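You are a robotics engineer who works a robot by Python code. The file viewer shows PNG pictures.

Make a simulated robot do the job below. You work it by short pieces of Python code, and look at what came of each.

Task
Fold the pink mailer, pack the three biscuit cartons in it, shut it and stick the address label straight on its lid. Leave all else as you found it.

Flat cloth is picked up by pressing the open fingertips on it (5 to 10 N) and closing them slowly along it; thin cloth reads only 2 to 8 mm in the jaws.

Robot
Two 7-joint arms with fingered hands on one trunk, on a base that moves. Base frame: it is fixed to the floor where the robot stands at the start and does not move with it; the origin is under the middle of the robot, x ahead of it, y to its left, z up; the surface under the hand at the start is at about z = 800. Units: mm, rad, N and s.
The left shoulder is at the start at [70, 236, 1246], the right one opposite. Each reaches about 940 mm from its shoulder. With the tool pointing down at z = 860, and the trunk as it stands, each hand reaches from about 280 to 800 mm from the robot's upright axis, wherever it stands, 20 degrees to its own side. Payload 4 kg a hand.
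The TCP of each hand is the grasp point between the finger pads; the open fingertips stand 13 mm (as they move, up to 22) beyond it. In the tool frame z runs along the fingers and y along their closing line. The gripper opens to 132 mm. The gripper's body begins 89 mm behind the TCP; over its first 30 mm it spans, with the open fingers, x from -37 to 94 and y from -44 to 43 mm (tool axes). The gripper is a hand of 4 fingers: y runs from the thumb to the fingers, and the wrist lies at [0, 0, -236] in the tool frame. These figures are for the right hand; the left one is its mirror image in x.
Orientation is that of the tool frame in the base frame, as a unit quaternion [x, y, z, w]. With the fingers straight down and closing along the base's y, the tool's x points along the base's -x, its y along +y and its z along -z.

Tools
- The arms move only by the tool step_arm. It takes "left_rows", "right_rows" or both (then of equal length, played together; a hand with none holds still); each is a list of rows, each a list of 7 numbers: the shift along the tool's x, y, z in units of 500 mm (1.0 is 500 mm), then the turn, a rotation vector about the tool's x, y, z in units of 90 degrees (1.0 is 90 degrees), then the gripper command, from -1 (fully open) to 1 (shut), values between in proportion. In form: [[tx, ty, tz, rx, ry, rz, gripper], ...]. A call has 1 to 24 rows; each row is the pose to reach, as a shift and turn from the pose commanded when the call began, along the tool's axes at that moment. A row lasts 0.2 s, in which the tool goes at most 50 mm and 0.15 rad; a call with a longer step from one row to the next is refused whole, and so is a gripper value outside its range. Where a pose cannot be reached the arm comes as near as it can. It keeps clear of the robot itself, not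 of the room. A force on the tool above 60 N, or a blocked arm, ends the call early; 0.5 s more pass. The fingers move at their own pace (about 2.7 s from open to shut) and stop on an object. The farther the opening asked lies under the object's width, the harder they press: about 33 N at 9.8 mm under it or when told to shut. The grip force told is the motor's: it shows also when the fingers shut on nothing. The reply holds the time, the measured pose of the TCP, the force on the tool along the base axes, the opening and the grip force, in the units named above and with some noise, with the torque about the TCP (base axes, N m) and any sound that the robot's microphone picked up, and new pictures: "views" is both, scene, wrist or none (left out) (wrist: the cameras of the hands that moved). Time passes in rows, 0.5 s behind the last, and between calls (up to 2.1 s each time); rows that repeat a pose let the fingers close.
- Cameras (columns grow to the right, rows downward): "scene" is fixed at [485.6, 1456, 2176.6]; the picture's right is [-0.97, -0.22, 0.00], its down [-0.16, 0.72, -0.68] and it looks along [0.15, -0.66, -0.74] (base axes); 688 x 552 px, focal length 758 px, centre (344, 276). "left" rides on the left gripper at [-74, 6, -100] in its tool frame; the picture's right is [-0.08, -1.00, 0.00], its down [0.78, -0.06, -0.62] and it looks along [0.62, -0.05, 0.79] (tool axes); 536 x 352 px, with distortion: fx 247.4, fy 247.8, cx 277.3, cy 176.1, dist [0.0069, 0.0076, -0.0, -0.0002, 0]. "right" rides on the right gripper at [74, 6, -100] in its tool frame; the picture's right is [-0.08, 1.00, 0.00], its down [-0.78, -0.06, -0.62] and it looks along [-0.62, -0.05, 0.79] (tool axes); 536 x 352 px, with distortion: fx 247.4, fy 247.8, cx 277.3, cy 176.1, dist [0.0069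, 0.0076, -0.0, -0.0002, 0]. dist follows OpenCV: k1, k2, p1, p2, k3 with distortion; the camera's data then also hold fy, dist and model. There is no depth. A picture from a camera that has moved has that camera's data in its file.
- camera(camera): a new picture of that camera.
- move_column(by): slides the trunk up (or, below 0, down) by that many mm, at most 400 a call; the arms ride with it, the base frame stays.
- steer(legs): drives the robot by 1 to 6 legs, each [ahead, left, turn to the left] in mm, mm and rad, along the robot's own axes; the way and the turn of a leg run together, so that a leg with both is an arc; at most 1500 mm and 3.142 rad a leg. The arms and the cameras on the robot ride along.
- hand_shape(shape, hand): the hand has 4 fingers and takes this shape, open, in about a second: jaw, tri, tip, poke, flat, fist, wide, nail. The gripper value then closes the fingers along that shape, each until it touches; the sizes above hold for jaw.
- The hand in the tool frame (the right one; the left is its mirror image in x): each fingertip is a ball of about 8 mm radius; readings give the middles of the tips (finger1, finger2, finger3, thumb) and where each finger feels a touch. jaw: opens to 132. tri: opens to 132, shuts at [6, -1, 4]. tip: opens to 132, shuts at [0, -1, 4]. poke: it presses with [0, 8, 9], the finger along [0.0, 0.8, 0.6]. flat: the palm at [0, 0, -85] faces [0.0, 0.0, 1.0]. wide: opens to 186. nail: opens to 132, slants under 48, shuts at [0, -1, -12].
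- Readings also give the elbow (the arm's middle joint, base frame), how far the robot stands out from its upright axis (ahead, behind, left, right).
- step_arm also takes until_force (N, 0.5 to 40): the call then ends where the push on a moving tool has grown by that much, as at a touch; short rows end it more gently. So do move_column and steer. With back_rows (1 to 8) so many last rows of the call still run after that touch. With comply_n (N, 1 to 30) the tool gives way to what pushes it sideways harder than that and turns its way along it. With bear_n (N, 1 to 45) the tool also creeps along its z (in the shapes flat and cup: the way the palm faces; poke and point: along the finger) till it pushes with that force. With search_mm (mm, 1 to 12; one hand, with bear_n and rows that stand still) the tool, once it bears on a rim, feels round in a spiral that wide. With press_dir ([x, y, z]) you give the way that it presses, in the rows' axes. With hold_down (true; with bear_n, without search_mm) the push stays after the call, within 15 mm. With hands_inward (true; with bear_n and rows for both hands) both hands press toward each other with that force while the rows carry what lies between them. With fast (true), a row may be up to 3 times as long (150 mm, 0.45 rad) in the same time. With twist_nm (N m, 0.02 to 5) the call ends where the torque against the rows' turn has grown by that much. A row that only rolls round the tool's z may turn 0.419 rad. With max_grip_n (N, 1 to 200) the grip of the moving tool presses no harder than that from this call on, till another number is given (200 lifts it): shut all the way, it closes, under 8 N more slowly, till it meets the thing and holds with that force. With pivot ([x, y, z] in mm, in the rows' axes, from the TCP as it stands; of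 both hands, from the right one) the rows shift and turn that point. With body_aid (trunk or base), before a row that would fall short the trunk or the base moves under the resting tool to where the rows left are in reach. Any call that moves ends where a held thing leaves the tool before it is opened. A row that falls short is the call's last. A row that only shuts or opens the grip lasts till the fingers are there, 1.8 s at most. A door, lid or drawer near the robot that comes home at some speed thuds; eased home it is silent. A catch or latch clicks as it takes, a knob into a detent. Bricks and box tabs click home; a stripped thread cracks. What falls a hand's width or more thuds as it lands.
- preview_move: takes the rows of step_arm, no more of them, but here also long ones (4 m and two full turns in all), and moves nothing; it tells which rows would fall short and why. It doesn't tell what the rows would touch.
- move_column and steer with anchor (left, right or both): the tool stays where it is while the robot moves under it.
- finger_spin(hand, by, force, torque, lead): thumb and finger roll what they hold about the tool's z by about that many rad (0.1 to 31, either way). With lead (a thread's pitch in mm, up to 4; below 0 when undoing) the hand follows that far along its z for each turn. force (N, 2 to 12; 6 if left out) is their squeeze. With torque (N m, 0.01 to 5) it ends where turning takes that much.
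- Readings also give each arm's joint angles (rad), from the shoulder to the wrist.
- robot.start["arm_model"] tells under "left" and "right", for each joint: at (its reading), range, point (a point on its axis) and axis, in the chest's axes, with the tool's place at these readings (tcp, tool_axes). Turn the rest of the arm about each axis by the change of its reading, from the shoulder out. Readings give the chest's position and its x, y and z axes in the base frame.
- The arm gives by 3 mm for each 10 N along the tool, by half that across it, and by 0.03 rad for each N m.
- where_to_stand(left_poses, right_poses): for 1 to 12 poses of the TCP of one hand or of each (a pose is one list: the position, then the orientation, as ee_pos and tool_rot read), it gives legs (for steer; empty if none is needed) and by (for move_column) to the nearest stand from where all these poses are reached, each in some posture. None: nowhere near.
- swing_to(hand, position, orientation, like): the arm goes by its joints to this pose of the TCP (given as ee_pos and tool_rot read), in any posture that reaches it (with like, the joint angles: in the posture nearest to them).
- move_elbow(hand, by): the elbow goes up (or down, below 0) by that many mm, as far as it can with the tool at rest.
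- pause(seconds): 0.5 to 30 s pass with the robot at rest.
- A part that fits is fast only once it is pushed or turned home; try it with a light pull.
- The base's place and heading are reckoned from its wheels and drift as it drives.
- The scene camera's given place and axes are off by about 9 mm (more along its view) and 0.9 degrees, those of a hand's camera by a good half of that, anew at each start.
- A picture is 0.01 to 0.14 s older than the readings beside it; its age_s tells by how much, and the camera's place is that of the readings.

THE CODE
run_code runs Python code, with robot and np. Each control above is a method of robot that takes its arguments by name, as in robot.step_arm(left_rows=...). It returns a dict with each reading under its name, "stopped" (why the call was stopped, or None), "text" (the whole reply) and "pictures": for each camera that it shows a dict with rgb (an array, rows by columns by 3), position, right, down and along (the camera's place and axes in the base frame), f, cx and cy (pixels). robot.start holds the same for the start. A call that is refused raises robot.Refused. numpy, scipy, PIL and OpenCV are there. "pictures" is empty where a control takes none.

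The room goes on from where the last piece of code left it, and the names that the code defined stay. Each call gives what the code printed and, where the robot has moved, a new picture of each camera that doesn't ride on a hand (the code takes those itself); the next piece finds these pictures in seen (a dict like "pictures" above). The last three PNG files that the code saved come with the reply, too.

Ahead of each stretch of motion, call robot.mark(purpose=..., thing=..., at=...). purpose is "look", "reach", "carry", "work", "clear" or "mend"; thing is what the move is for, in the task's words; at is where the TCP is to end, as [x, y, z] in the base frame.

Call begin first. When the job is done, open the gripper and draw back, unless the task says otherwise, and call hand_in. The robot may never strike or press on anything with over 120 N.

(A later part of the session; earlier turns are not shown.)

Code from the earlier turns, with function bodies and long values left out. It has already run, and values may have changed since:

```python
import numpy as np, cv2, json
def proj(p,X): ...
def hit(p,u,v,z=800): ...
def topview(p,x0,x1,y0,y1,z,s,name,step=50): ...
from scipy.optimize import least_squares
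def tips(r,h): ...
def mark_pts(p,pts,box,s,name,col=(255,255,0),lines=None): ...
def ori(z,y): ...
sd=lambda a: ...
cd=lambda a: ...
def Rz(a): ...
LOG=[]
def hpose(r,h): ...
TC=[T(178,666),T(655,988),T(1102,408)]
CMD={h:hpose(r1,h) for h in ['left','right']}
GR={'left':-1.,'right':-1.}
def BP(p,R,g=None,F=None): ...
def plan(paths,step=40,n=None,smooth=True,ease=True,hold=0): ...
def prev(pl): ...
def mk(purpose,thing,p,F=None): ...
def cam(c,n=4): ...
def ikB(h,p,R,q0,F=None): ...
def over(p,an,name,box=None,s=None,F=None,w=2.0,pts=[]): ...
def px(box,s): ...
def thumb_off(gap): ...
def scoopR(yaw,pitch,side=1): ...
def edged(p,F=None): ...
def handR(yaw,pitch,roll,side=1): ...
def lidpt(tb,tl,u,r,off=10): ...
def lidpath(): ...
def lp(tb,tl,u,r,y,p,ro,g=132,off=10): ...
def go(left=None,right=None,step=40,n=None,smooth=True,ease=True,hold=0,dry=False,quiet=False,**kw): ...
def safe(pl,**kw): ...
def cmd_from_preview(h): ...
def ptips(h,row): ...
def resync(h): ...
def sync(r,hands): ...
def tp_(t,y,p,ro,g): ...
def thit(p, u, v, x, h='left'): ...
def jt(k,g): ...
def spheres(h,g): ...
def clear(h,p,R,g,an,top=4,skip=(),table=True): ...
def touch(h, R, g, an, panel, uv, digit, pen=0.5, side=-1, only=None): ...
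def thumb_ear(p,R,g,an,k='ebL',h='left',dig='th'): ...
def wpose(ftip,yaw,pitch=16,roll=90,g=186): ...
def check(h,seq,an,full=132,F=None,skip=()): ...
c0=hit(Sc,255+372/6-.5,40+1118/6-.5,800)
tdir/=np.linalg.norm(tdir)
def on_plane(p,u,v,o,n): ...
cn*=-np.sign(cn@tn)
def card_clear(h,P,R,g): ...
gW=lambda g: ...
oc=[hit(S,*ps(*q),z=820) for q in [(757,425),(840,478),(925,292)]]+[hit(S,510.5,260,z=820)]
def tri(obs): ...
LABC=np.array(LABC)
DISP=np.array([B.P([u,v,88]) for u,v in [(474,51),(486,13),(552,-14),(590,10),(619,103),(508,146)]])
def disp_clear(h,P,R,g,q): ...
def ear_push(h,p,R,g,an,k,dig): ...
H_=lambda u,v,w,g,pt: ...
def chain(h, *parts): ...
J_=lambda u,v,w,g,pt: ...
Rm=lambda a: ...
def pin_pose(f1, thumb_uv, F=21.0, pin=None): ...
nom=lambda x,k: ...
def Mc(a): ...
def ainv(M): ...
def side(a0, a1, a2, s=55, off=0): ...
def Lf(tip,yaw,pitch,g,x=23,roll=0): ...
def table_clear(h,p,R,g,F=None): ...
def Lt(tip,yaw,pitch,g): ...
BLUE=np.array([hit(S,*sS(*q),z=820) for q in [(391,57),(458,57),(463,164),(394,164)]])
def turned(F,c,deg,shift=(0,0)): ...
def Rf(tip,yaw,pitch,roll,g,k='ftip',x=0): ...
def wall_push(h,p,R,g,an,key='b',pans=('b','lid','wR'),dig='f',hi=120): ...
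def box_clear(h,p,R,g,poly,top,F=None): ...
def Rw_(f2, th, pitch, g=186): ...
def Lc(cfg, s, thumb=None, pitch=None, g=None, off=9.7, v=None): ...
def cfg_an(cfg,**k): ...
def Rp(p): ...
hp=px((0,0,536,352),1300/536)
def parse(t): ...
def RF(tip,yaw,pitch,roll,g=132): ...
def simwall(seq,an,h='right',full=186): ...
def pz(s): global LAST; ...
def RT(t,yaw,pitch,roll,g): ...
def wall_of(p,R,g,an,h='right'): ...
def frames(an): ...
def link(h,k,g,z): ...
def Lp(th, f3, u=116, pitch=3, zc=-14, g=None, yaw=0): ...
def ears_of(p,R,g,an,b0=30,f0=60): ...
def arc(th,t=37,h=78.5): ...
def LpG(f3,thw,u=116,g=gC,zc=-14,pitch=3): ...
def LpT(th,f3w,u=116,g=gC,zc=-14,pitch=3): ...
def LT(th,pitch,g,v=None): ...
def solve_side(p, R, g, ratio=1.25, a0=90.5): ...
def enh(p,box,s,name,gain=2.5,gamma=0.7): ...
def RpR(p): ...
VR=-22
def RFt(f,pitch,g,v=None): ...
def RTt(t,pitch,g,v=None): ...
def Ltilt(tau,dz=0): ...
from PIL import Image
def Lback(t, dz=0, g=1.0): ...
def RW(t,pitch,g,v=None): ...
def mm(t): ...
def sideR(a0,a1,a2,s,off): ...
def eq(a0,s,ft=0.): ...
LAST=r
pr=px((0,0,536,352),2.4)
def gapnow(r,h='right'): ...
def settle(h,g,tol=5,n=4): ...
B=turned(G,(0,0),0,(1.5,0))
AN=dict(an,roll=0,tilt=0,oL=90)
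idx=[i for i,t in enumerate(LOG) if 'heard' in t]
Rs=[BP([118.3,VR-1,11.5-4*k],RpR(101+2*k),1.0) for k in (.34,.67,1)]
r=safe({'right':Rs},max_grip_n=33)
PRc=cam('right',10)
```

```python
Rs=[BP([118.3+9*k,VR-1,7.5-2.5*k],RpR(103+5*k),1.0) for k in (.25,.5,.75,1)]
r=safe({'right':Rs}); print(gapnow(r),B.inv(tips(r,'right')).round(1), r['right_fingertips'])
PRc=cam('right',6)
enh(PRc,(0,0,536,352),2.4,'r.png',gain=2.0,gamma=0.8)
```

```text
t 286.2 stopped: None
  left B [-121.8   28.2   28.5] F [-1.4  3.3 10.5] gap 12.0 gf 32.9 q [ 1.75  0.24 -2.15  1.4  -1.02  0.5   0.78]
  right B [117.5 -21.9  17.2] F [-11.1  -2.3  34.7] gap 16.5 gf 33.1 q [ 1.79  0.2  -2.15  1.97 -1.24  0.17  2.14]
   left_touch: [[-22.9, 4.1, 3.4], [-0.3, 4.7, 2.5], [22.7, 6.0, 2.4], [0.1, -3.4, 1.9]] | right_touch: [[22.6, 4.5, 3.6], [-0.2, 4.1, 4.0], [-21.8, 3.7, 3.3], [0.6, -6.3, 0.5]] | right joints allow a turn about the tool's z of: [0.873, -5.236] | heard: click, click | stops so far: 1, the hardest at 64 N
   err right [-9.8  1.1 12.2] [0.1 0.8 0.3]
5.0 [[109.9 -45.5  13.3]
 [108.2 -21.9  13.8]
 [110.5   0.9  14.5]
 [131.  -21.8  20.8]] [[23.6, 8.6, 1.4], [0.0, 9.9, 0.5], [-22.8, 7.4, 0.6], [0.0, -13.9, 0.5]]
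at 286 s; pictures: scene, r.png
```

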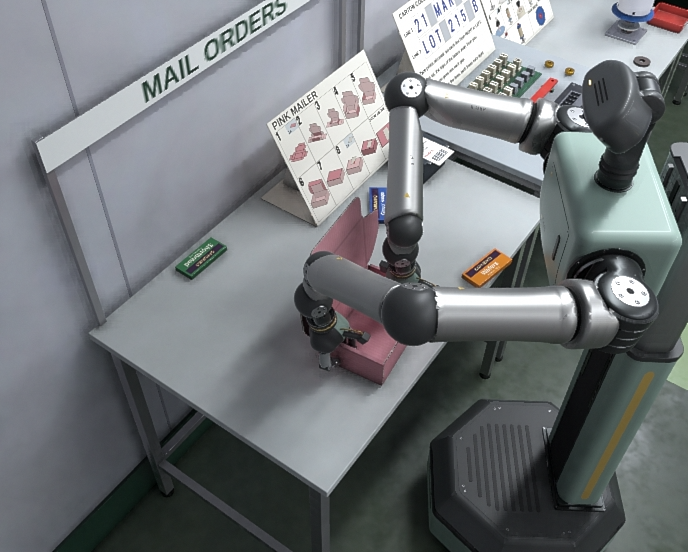

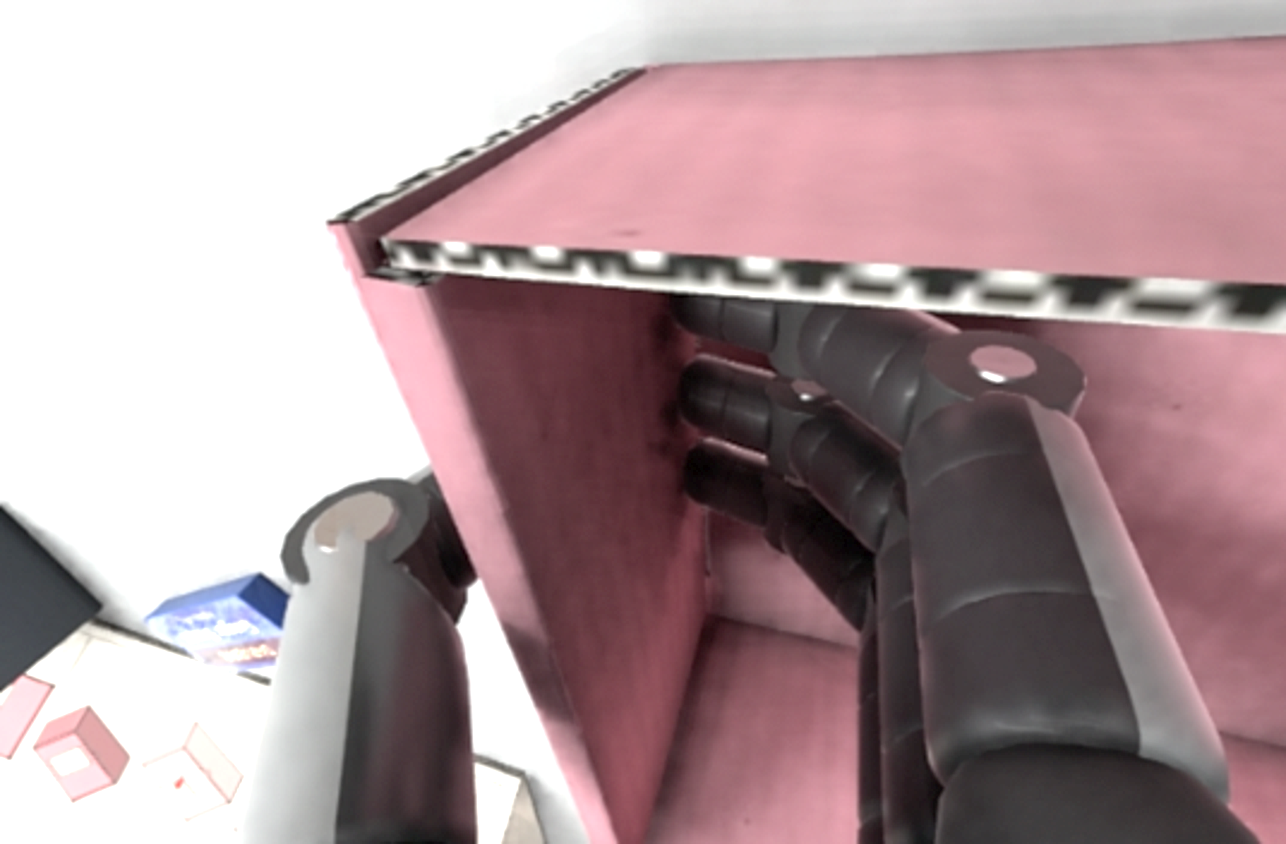

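```python
S=cam('scene',10)
print('TC',np.round(TC)); print('B',B.c.round(1),np.degrees(B.ang).round(1))
print('oc',np.round(oc)); print('BLUE',np.round(BLUE)); print('DISP',np.round(DISP)); print('LABC',np.round(LABC)); print('card',np.round(c0),cn.round(2),tdir.round(2))
topview(S,350,1300,-350,800,800,1.1,'s.png')
def tile(p,boxes,s,name,gain=1.3):
    ims=[np.array(Image.fromarray(p['rgb']).crop(b).resize((int((b[2]-b[0])*s),int((b[3]-b[1])*s)),Image.BICUBIC)).astype(float) for b in boxes]
    Image.fromarray((np.clip(np.hstack(ims)*gain/255,0,1)**.8*255).astype('uint8')).save(name)
enh(S,(170,230,235,285),18,'l.png',gain=1.3,gamma=0.7)
enh(S,(455,240,520,295),18,'r.png',gain=1.2,gamma=0.8)
```

```text
TC [[1280.  513.  802.]
 [ 658.  780.  802.]
 [ 259. -171.  802.]]
B [643.3 367.1 800. ] -16.2
oc [[467. 160. 820.]
 [425. 186. 820.]
 [395.  51. 820.]
 [353.  84. 820.]]
BLUE [[ 748. -107.  820.]
 [ 694. -119.  820.]
 [ 668.    7.  820.]
 [ 721.   19.  820.]]
DISP [[ 611. -156.  888.]
 [ 572. -165.  888.]
 [ 540. -229.  888.]
 [ 561. -269.  888.]
 [ 651. -305.  888.]
 [ 703. -198.  888.]]
LABC [[ 572. -166.  882.]
 [ 540. -229.  889.]
 [ 674. -211.  884.]
 [ 642. -275.  889.]]
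card [855.  53. 800.] [-0.81  0.34  0.48] [-0.39 -0.92  0.  ]
at 286 s; pictures: s.png, l.png, r.png
```

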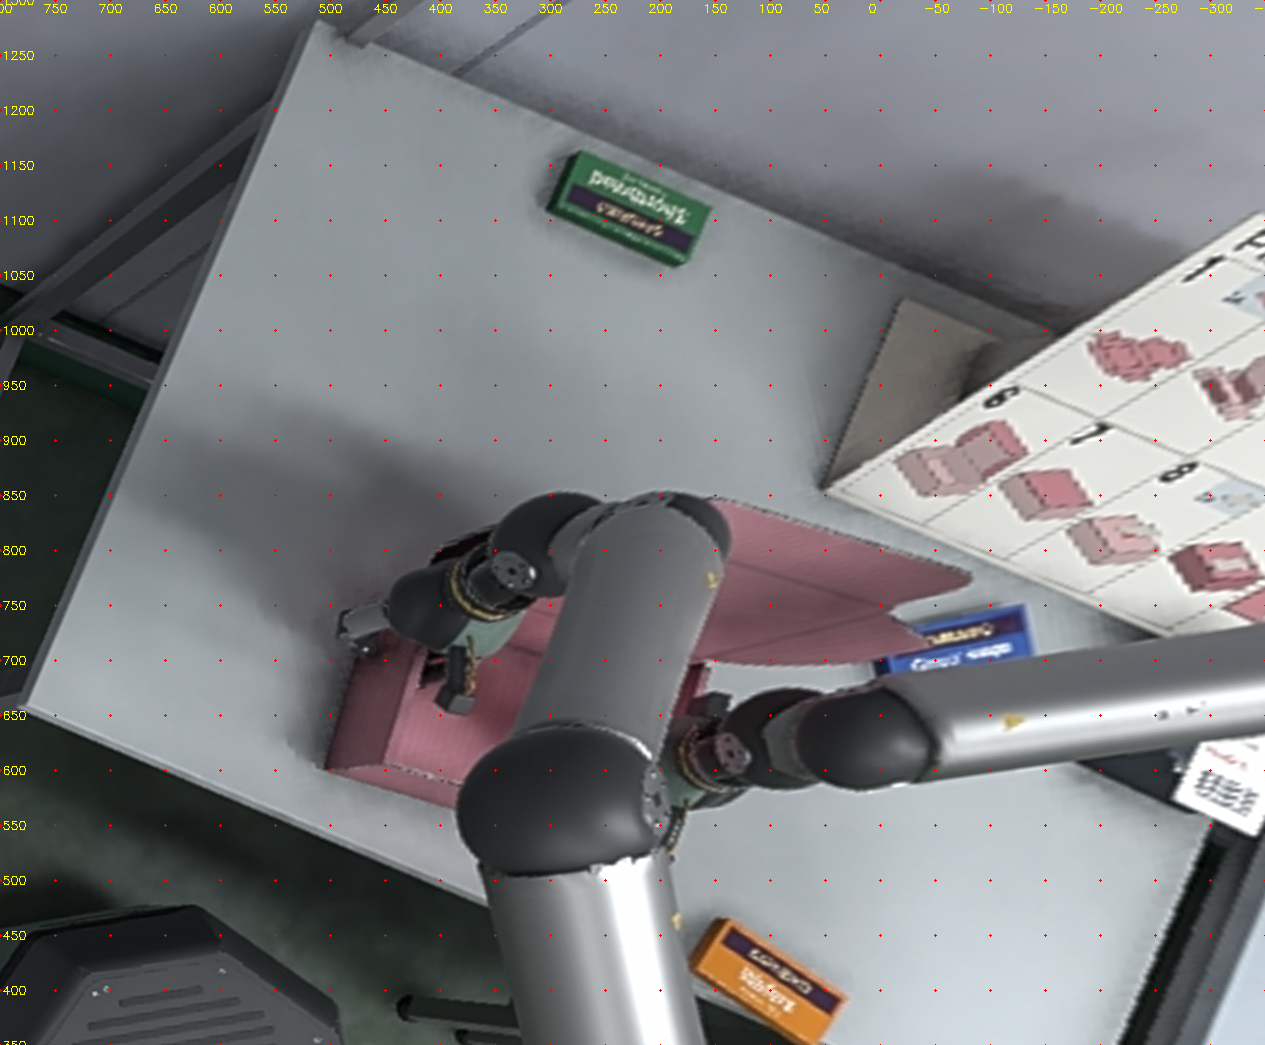

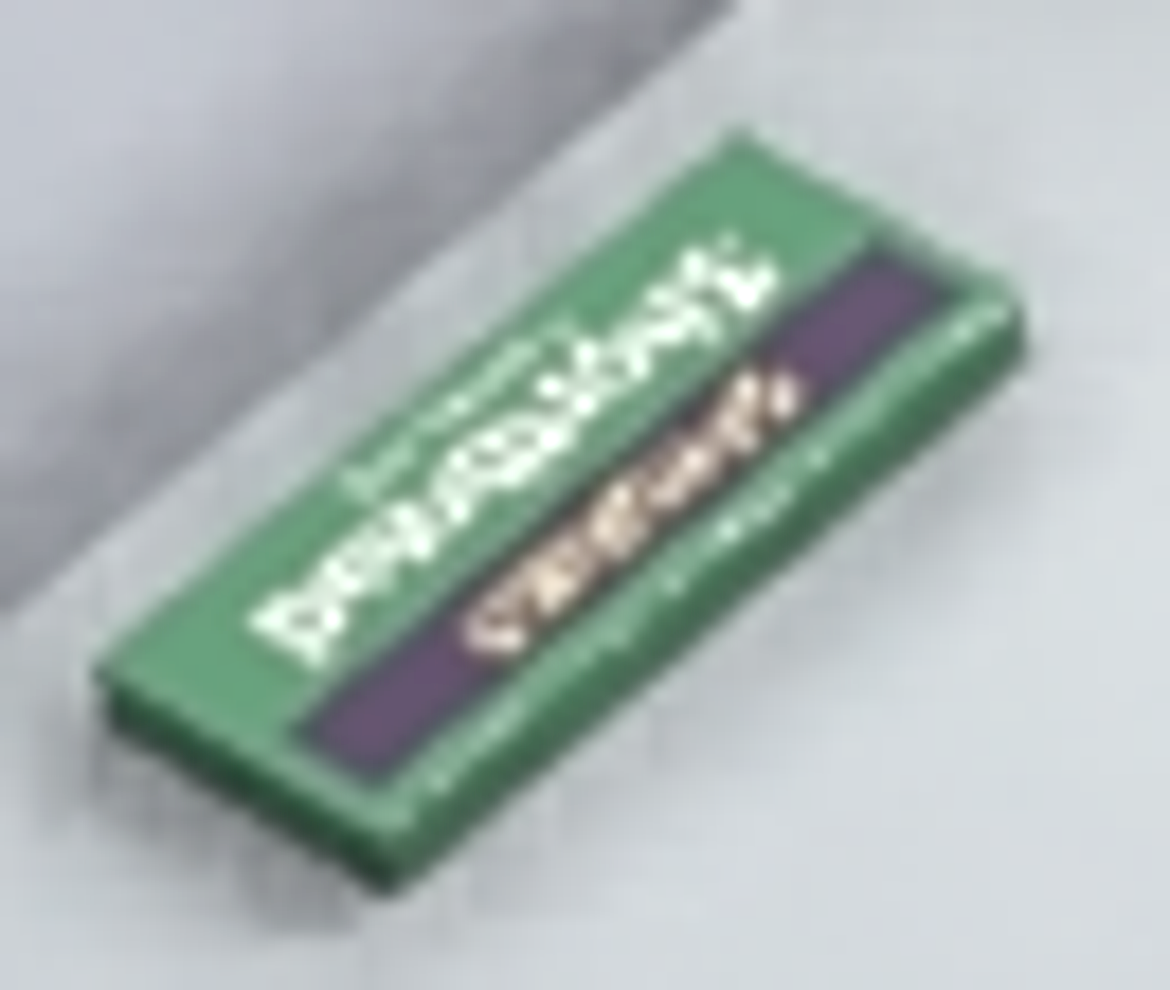

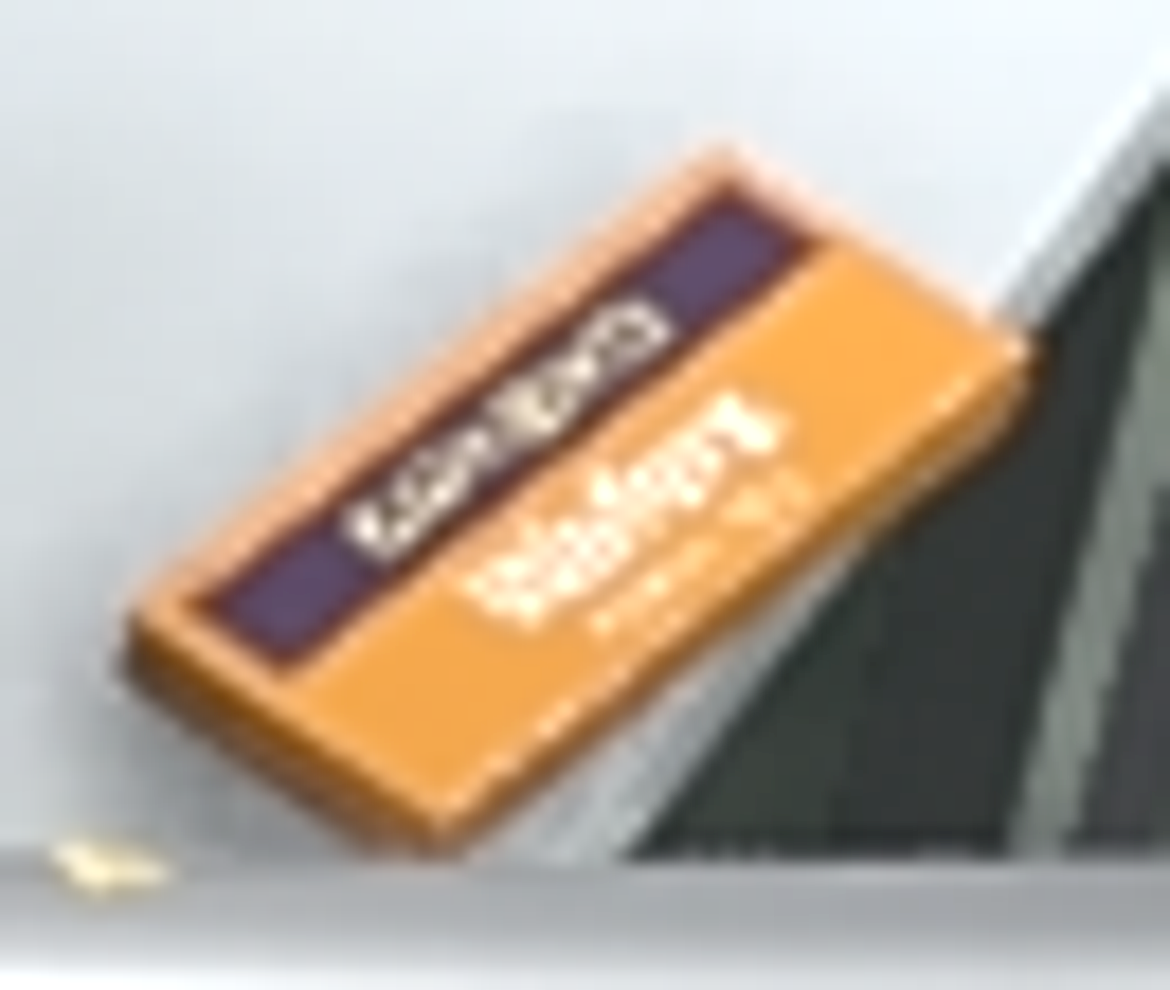

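```python
def cub(c,sx,sy,top):
    x,y,a,L,W_,H_=c; return np.array([x,y,800.])+Rz(a)@np.array([sx*L/2,sy*W_/2,H_*top])
def cfit(obs,c0,wd=0.02):
    c0=np.array(c0,float)
    f=lambda c:np.r_[np.concatenate([proj(p,cub(c,*k))-uv for p,k,uv in obs]),wd*(c[3:]-c0[3:])]
    s=least_squares(f,c0); print(s.x.round(1),'res',s.fun[:-3].round(1)); return s.x
def cover(p,c,name,box=None,s=None):
    H_,W_=p['rgb'].shape[:2]; box=box or (0,0,W_,H_); s=s or 1300/(box[2]-box[0])
    ring=[(1,1),(1,-1),(-1,-1),(-1,1),(1,1)]
    L=[np.array([cub(c,a,b,t) for a,b in ring]) for t in (0,1)]+[np.array([cub(c,a,b,0),cub(c,a,b,1)]) for a,b in ring[:4]]
    mark_pts(p,[],box,s,name,col=(0,255,0),lines=L)
pg=px((170,230,235,285),18); po=px((455,240,520,295),18)
# x axis of each carton: its long side, pointing to the robot's right; y: away from the robot
CG=cfit([(S,(1,1,1),pg(738,122)),(S,(1,-1,1),pg(1027,290)),(S,(-1,-1,1),pg(392,825)),(S,(-1,1,1),pg(92,668)),(S,(1,-1,0),pg(1027,358)),(S,(-1,-1,0),pg(388,897)),(S,(-1,1,0),pg(103,728))],[1115,240,-113,125,55,20])
CO=cfit([(S,(1,1,1),po(722,143)),(S,(1,-1,1),po(1035,350)),(S,(-1,-1,1),po(442,822)),(S,(-1,1,1),po(128,612)),(S,(-1,1,0),po(122,672)),(S,(1,-1,0),po(1025,420))],[410,120,-125,125,55,20])
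CB=np.array([707.7,-50,-78,128,55,20.])
PRc=cam('right',8)
cover(PRc,CB,'r.png',box=(0,190,200,330),s=6)
cover(S,CB,'s.png',box=(355,175,410,235),s=16)
print(B.inv([*CG[:2],800]).round(),B.inv([*CO[:2],800]).round(),B.inv([*CB[:2],800]).round())
```

```text
[1107.3  234.5 -113.6  128.8   53.9   13.3] res [-0.1  0.2 -0.3 -0.1 -0.6  0.5  0.  -0.4  0.3 -0.2  0.4  0.1  0.2 -0.1]
[ 406.9  111.1 -124.   128.9   54.9   13.4] res [ 0.2  0.1  0.1  0.   0.1  0.2  0.1 -0.3 -0.2  0.1 -0.3 -0.2]
[ -2. 483.   0.] [ 312. -156.    0.] [383. 178.   0.]
at 286 s; pictures: r.png, s.png
```

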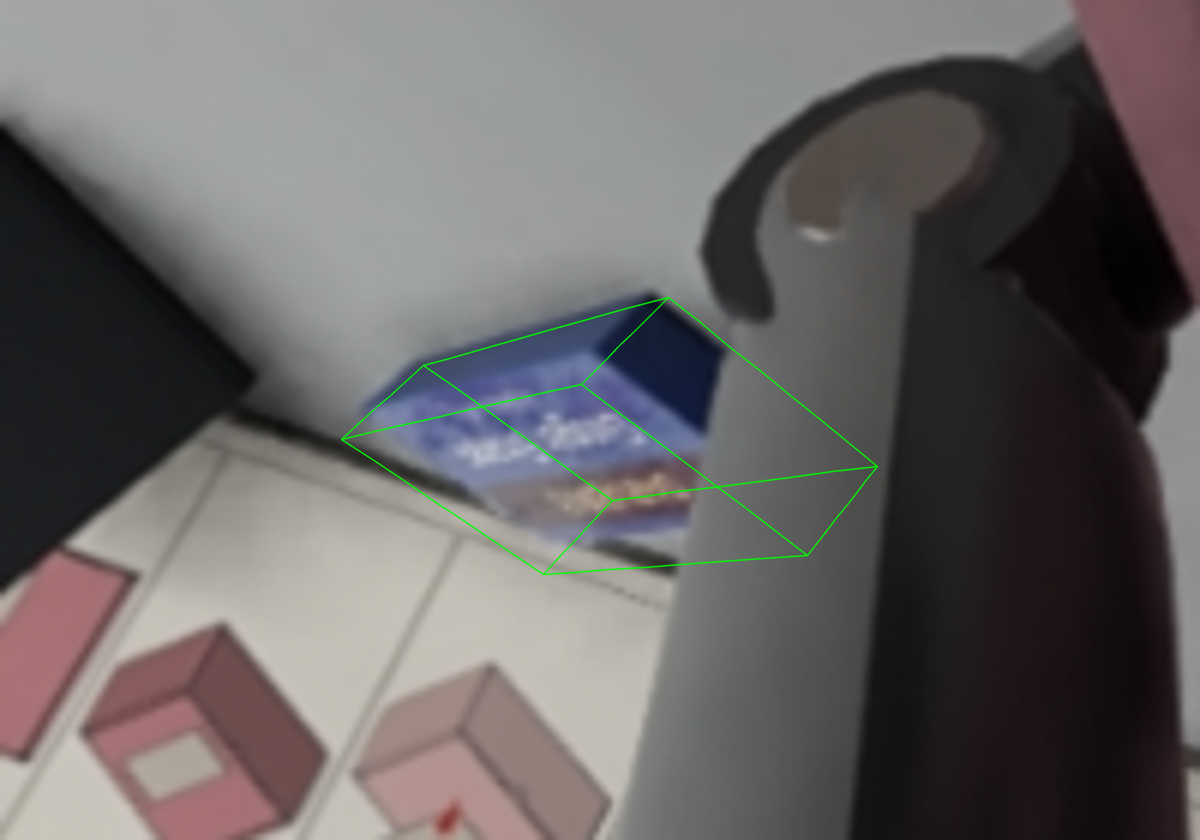

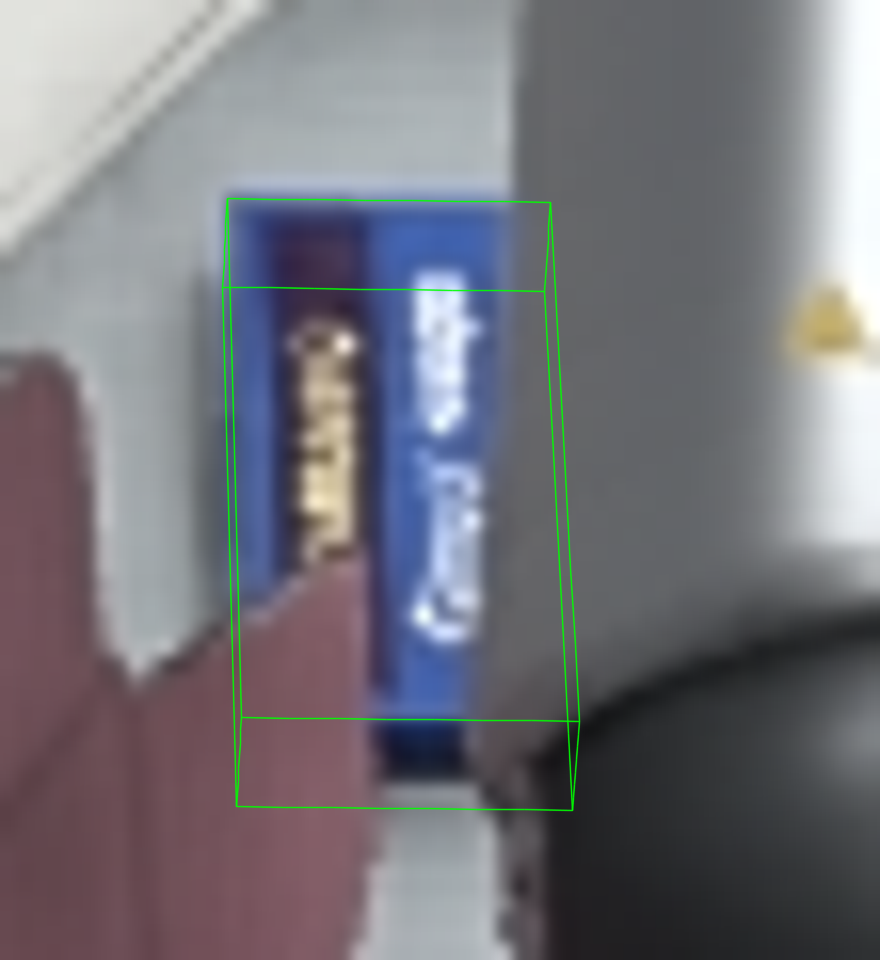

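```python
def Rdown(hd): return ori([0,0,-1],[cd(hd),sd(hd),0])     # base frame; y (thumb to fingers) at that heading
CB=np.array([707.5,-54,-78,128,54,14.])
HB=np.degrees(B.ang)
def AP(xy,w,hd,g): return (np.array([xy[0],xy[1],800.+w]),Rdown(hd),gW(g))
part1=[BP([121,VR,13],RpR(106),gW(30)),BP([118,VR,20],RpR(103),gW(30)),BP([118,VR,23],RpR(100),gW(30)),BP([118,VR,26],RpR(97),gW(30))]
c,g=CMD['right'],GR['right']; CMD['right']=part1[-1][:2]; GR['right']=gW(30)
hy=HB+90
part2=plan({'right':[BP([118,VR,60],RpR(92),gW(30)),BP([130,VR+2,102],RpR(90),gW(30)),(B.P([215,5,108]),Rdown(hy+25),gW(80)),(B.P([310,80,100]),Rdown(hy+70),gW(80)),AP(CB[:2],62,192,80)]},step=44)['right']
CMD['right'],GR['right']=c,g
seq=part1+part2; print(len(seq))
_=prev({'right':seq})
AN=dict(AN,oR=90,iR=180,efR=90,ebR=90,f=89,b=88,tuck=8)
print(check('right',part2,AN,186)[:4],min(card_clear('right',p,R,80) for p,R,g in part2))
q=LAST['right_joint angles']
for p,R,g in part2[::3]+part2[-1:]:
    q,e,er,pts=ikB('right',B.inv(p),B.R.T@R,q); print(B.inv(p).round(),q.round(2),round(e,1))
```

```text
23
PREVIEW every row is in reach
right fingertips at the last pose, as now bent (base frame): [[703.0, -78.0, 861.0], [699.0, -56.0, 861.0], [695.0, -33.0, 861.0], [720.0, -51.0, 861.0]]
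[(1, 7.1, 'iR', 'f1tip'), (0, 9.8, 'oR', 'thtip'), (2, 14.9, 'iR', 'f1tip'), (3, 17.7, 'oR', 'f3tip')] 66
[118. -22.  47.] [ 1.87  0.41 -2.12  2.17 -1.13  0.04  2.13] 0.0
[168.  -9. 107.] [ 2.04  0.67 -2.1   2.35 -1.16  0.1   1.85] 0.0
[239.  15. 108.] [ 2.08  0.93 -2.16  2.4  -1.24  0.08  1.26] 0.0
[284.  53. 104.] [ 2.09  1.11 -2.19  2.32 -1.31  0.07  0.63] 0.0
[324.  95.  97.] [ 2.07  1.22 -2.18  2.19 -1.37  0.06  0.02] 0.0
[360. 139.  81.] [ 1.99  1.28 -2.14  2.01 -1.37  0.04 -0.58] 0.0
[386. 179.  62.] [ 1.89  1.27 -2.1   1.83 -1.34  0.04 -1.07] 0.0
[386. 179.  62.] [ 1.87  1.27 -2.07  1.83 -1.35  0.03 -1.07] 0.0
at 286 s; pictures: scene
```

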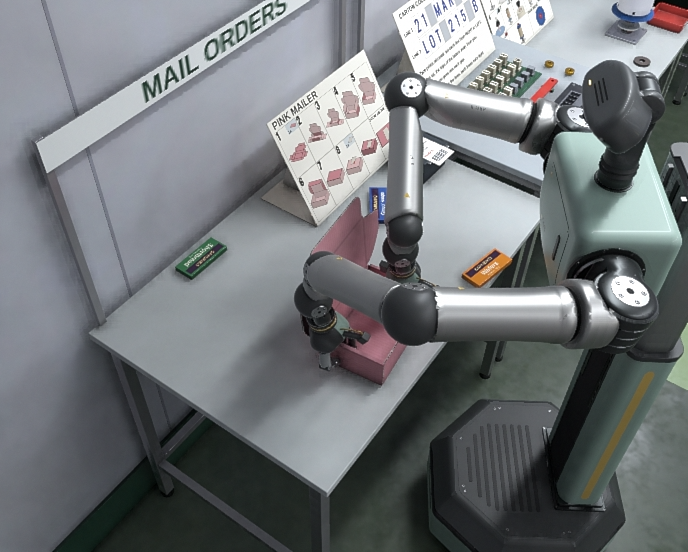

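```python
mk('clear','pink mailer right wall',B.inv(part2[2][0]))
r=safe({'right':part1+part2[:3]})
PR0=cam('right',2); enh(PR0,(0,0,536,352),2.4,'l.png',gain=1.6,gamma=0.8)
if not r['stopped']:
    mk('reach','blue biscuit carton',B.inv(part2[-1][0]))
    r=safe({'right':[(p,R,gW(80)) for p,R,g in part2[3:]]})
PRc=cam('right',4); S=cam('scene',4)
cover(PRc,CB,'r.png'); over(S,AN,'s.png',box=(280,180,470,400),s=5)
```

```text
t 288.7 stopped: None
  left B [-120.4   28.8   28.5] F [-2.1  0.3  9.2] gap 12.0 gf 33.3 q [ 1.76  0.25 -2.15  1.41 -1.03  0.5   0.78]
  right B [143.3 -16.5 104. ] F [0.4 0.1 1. ] gap 39.8 gf 0.1 q [ 2.02  0.59 -2.06  2.33 -1.16  0.11  2.05]
   left_touch: [[-22.9, 5.1, 2.9], [0.1, 4.8, 2.8], [22.8, 6.0, 2.9], [0.3, -3.6, 2.3]] | right joints allow a turn about the tool's z of: [0.873, -5.061] | stops so far: 1, the hardest at 64 N
   err right [ 1.4  0.  -0.3] [ 0.  -0.1 -0.2]
t 293.1 stopped: None
  left B [-120.3   28.8   28.4] F [-1.9 -0.5 10.2] gap 12.0 gf 33.0 q [ 1.76  0.25 -2.15  1.41 -1.03  0.5   0.78]
  right B [385.7 180.4  62.1] F [ 0.7 -0.3 -0.4] gap 77.9 gf 0.2 q [ 2.07  1.25 -2.31  1.86 -1.28  0.07 -1.04]
   left_touch: [[-23.4, 5.5, 3.2], [0.4, 4.7, 3.0], [23.2, 6.5, 3.4], [-0.5, -4.8, 2.1]] | right joints allow a turn about the tool's z of: [4.014, -1.92] | stops so far: 1, the hardest at 64 N
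   err right [-0.7  1.3  0.1] [0.  0.1 0.2]
at 293 s; pictures: scene, l.png, r.png, s.png
```

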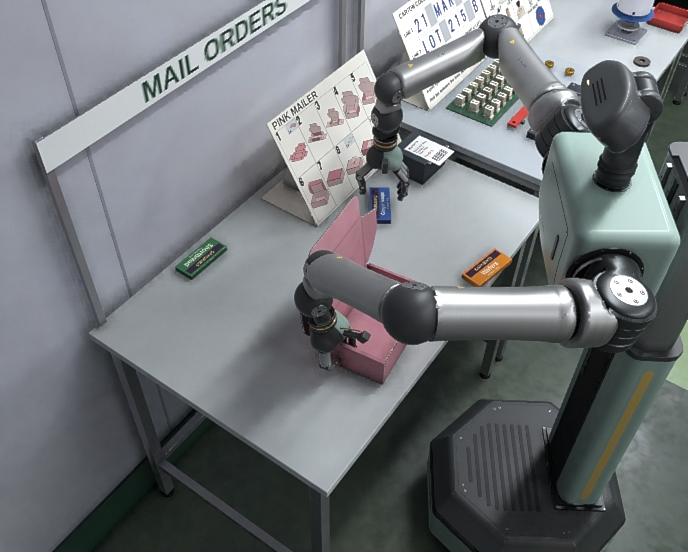

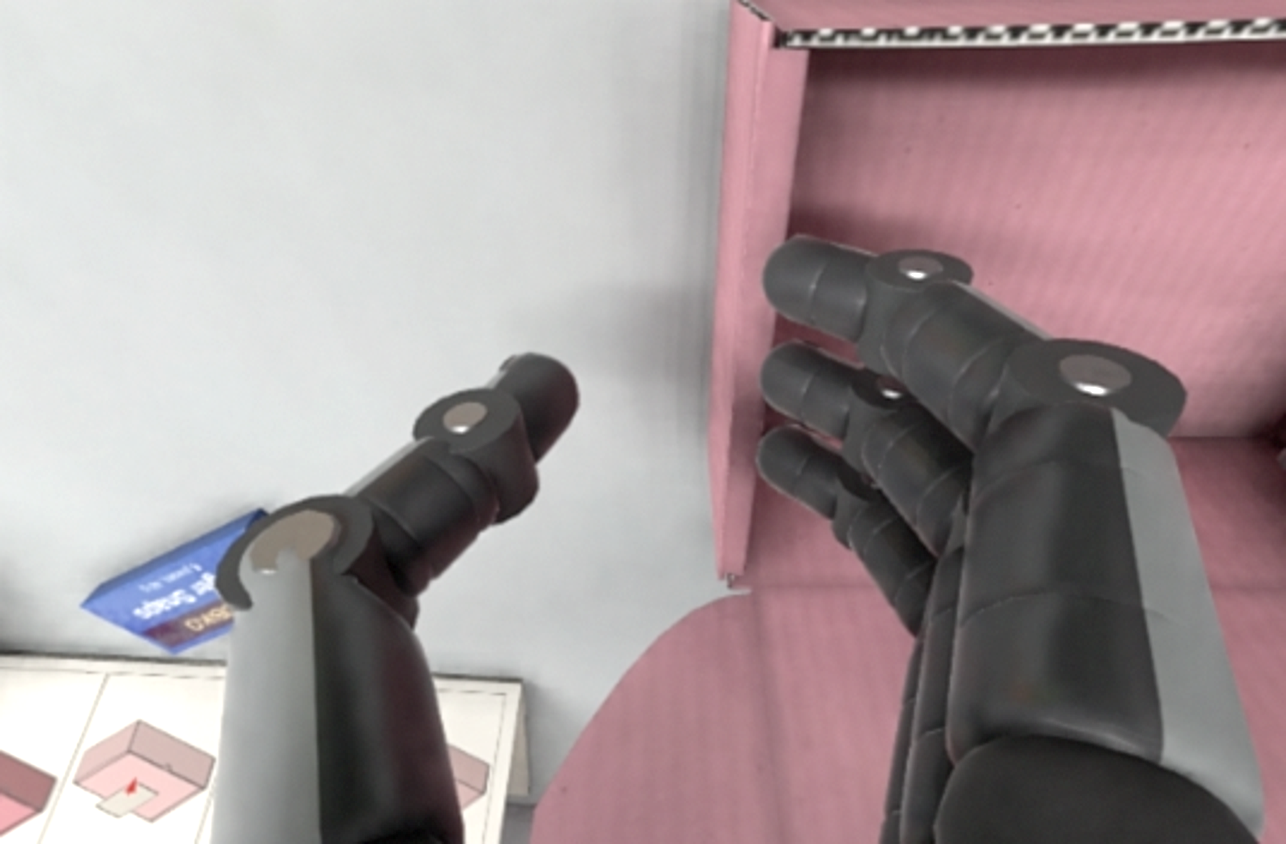

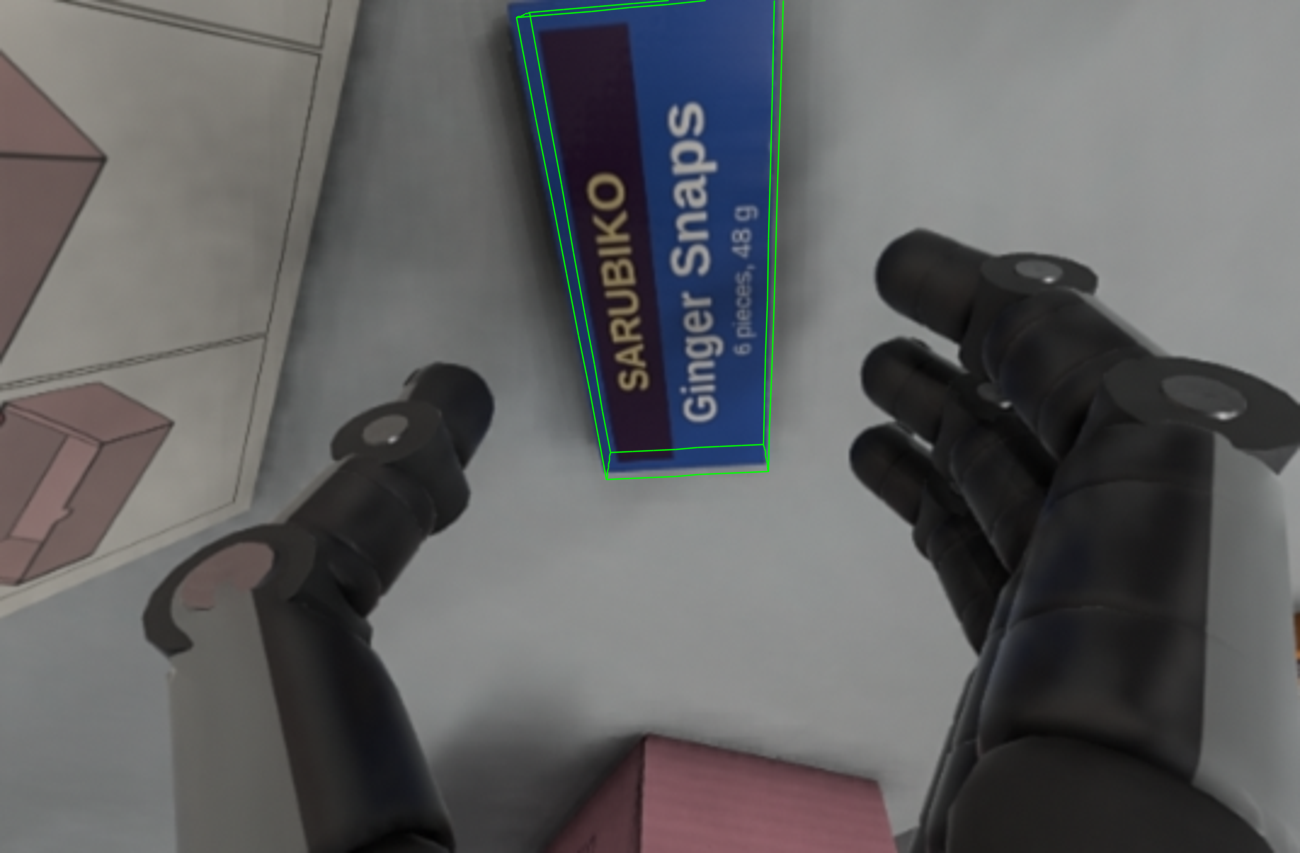

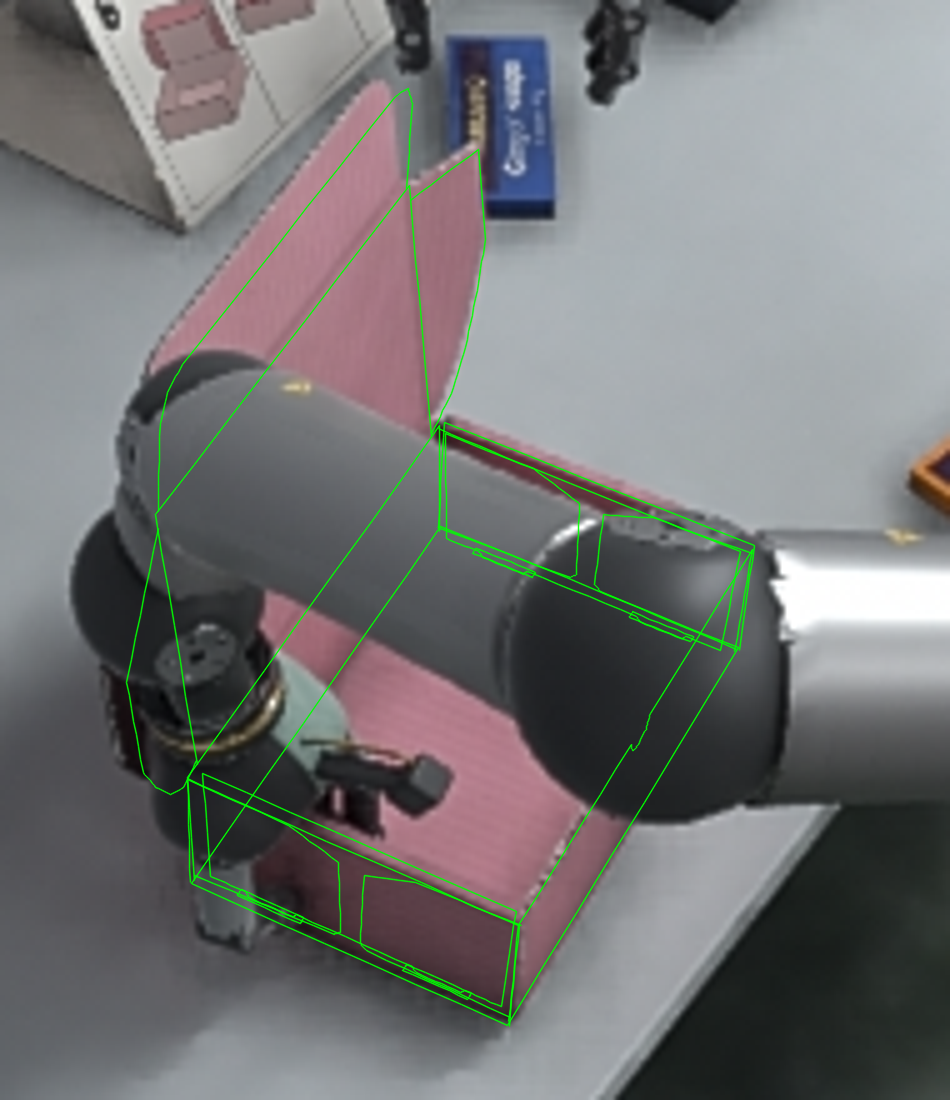

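```python
AN['tuck']=0
CB=cfit([(PRc,(1,1,1),hp(509,4)),(PRc,(-1,1,1),hp(608,472)),(PRc,(-1,-1,1),hp(767,465)),(S,(1,1,1),px((280,180),5)(447,37)),(S,(1,-1,1),px((280,180),5)(548,38)),(S,(-1,-1,1),px((280,180),5)(554,201)),(S,(-1,-1,0),px((280,180),5)(553,217))],CB,wd=0.3)
hd=CB[2]+270
mk('reach','blue biscuit carton',B.inv([CB[0],CB[1],815]))
seq=[AP(CB[:2],w,hd,80) for w in (48,28,18,15.3)]
r=safe({'right':seq}); 
r=safe({'right':[AP(CB[:2],15.3,hd,0)]},max_grip_n=12)
print(B.inv(tips(r,'right')).round(1))
```

```text
[708.5 -56.5 -77.4 127.7  53.1  13.9] res [ 0.2 -0.1 -0.4  0.6  0.1 -0.5 -0.1  0.2 -0.8  0.1  0.2 -0.3  0.1  0.4]
t 294.2 stopped: None
  left B [-120.3   28.8   28.4] F [-3.  -1.3 10.5] gap 12.0 gf 32.7 q [ 1.76  0.25 -2.15  1.42 -1.03  0.5   0.78]
  right B [387.  179.8  15.3] F [ 1.   0.2 -0.4] gap 77.9 gf 0.0 q [ 1.89  1.25 -2.23  1.82 -1.2   0.01 -1.08]
   left_touch: [[-23.0, 4.3, 2.8], [-0.2, 5.8, 2.7], [22.4, 6.0, 2.9], [-0.3, -3.7, 2.2]] | right joints allow a turn about the tool's z of: [4.014, -1.92] | stops so far: 1, the hardest at 64 N
   err right [-1.5 -1.   0. ] [0.  0.1 0.1]
t 296.3 stopped: None
  left B [-120.2   28.9   28.4] F [-3.  -1.   9.9] gap 12.0 gf 33.0 q [ 1.76  0.25 -2.15  1.42 -1.03  0.5   0.78]
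  right B [389.8 181.3  15.9] F [0.4 1.1 0.2] gap 49.2 gf 12.1 q [ 1.89  1.25 -2.23  1.81 -1.2   0.01 -1.08]
   left_mean force: [0.28, 2.4, 10.07] | left_touch: [[-23.0, 5.6, 3.4], [0.6, 5.2, 3.1], [23.2, 5.8, 3.0], [-0.1, -3.9, 1.7]] | right_mean force: [-0.07, 0.05, -0.05] | right_touch: [[22.8, 26.0, 6.5], [0.3, 26.0, 5.0], [-22.8, 26.0, 5.2], [0.2, -28.7, 3.5]] | right joints allow a turn about the tool's z of: [4.014, -1.92] | stops so far: 1, the hardest at 64 N
   err right [1.2 0.4 0.6] [0.  0.1 0.1]
[[426.1 164.3   9.3]
 [405.2 153.6  11.4]
 [385.2 142.5  10.9]
 [372.9 212.9  12. ]]
at 296 s; pictures: scene
```

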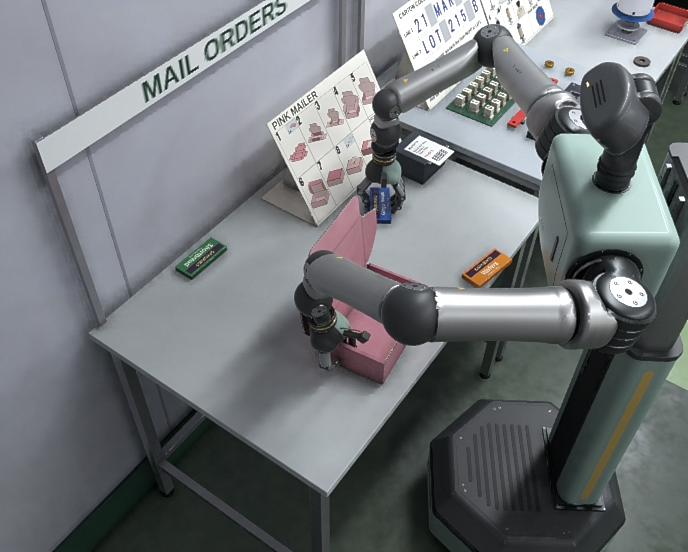

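```python
hb=HB+180
wp=[AP(CB[:2],45,hd,0),(B.P([335,110,95]),Rdown(hd-10),1.),(B.P([215,5,112]),Rdown(hb+5),1.),(B.P([70,0,112]),Rdown(hb),1.),(B.P([14,2,92]),Rdown(hb),1.),(B.P([8,4,45]),Rdown(hb),1.)]
pl=plan({'right':wp},step=40)
print(len(pl['right']),[B.inv(p).round().tolist() for p,R,g in pl['right']])
print(check('right',[(p,R,gW(52)) for p,R,g in pl['right']],AN,186)[:4])
mk('carry','blue biscuit carton',[8,4,18])
r=safe(pl)
PRc=cam('right',4); S=cam('scene',4)
p,R=hpose(r,'right'); over(PRc,AN,'r.png'); enh(S,(280,180,470,400),5,'s.png',gain=1.2,gamma=0.9)
```

```text
15 [[389.0, 181.0, 35.0], [379.0, 167.0, 68.0], [358.0, 138.0, 85.0], [334.0, 109.0, 95.0], [308.0, 79.0, 102.0], [282.0, 50.0, 107.0], [252.0, 24.0, 111.0], [217.0, 6.0, 112.0], [179.0, -1.0, 112.0], [139.0, -2.0, 112.0], [100.0, -1.0, 112.0], [60.0, 0.0, 111.0], [22.0, 1.0, 100.0], [9.0, 4.0, 65.0], [8.0, 4.0, 45.0]]
[(14, 10.4, 'lid', 'thpip'), (13, 12.9, 'lid', 'thpip'), (12, 19.3, 'lid', 'thpip'), (11, 21.6, 'lid', 'thpip')]
t 300.5 stopped: None
  left B [-120.2   28.9   28.3] F [-1.3  0.3  9.8] gap 11.9 gf 33.1 q [ 1.76  0.25 -2.15  1.41 -1.03  0.5   0.78]
  right B [ 8.5  5.4 44.3] F [ 0.4 -0.2 -0.6] gap 49.3 gf 12.0 q [ 1.77  0.25 -1.98  1.85 -1.17  0.09  0.46]
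   left_touch: [[-23.6, 5.3, 3.2], [-0.2, 5.4, 2.9], [23.1, 6.1, 2.2], [0.3, -3.8, 2.1]] | right_touch: [[22.8, 26.5, 5.1], [0.2, 25.2, 5.1], [-22.6, 25.1, 5.0], [-0.5, -29.0, 4.1]] | right joints allow a turn about the tool's z of: [2.618, -3.665] | stops so far: 1, the hardest at 64 N
   err right [ 0.5  1.4 -0.7] [-0.2 -0.   0.1]
at 300 s; pictures: scene, r.png, s.png
```

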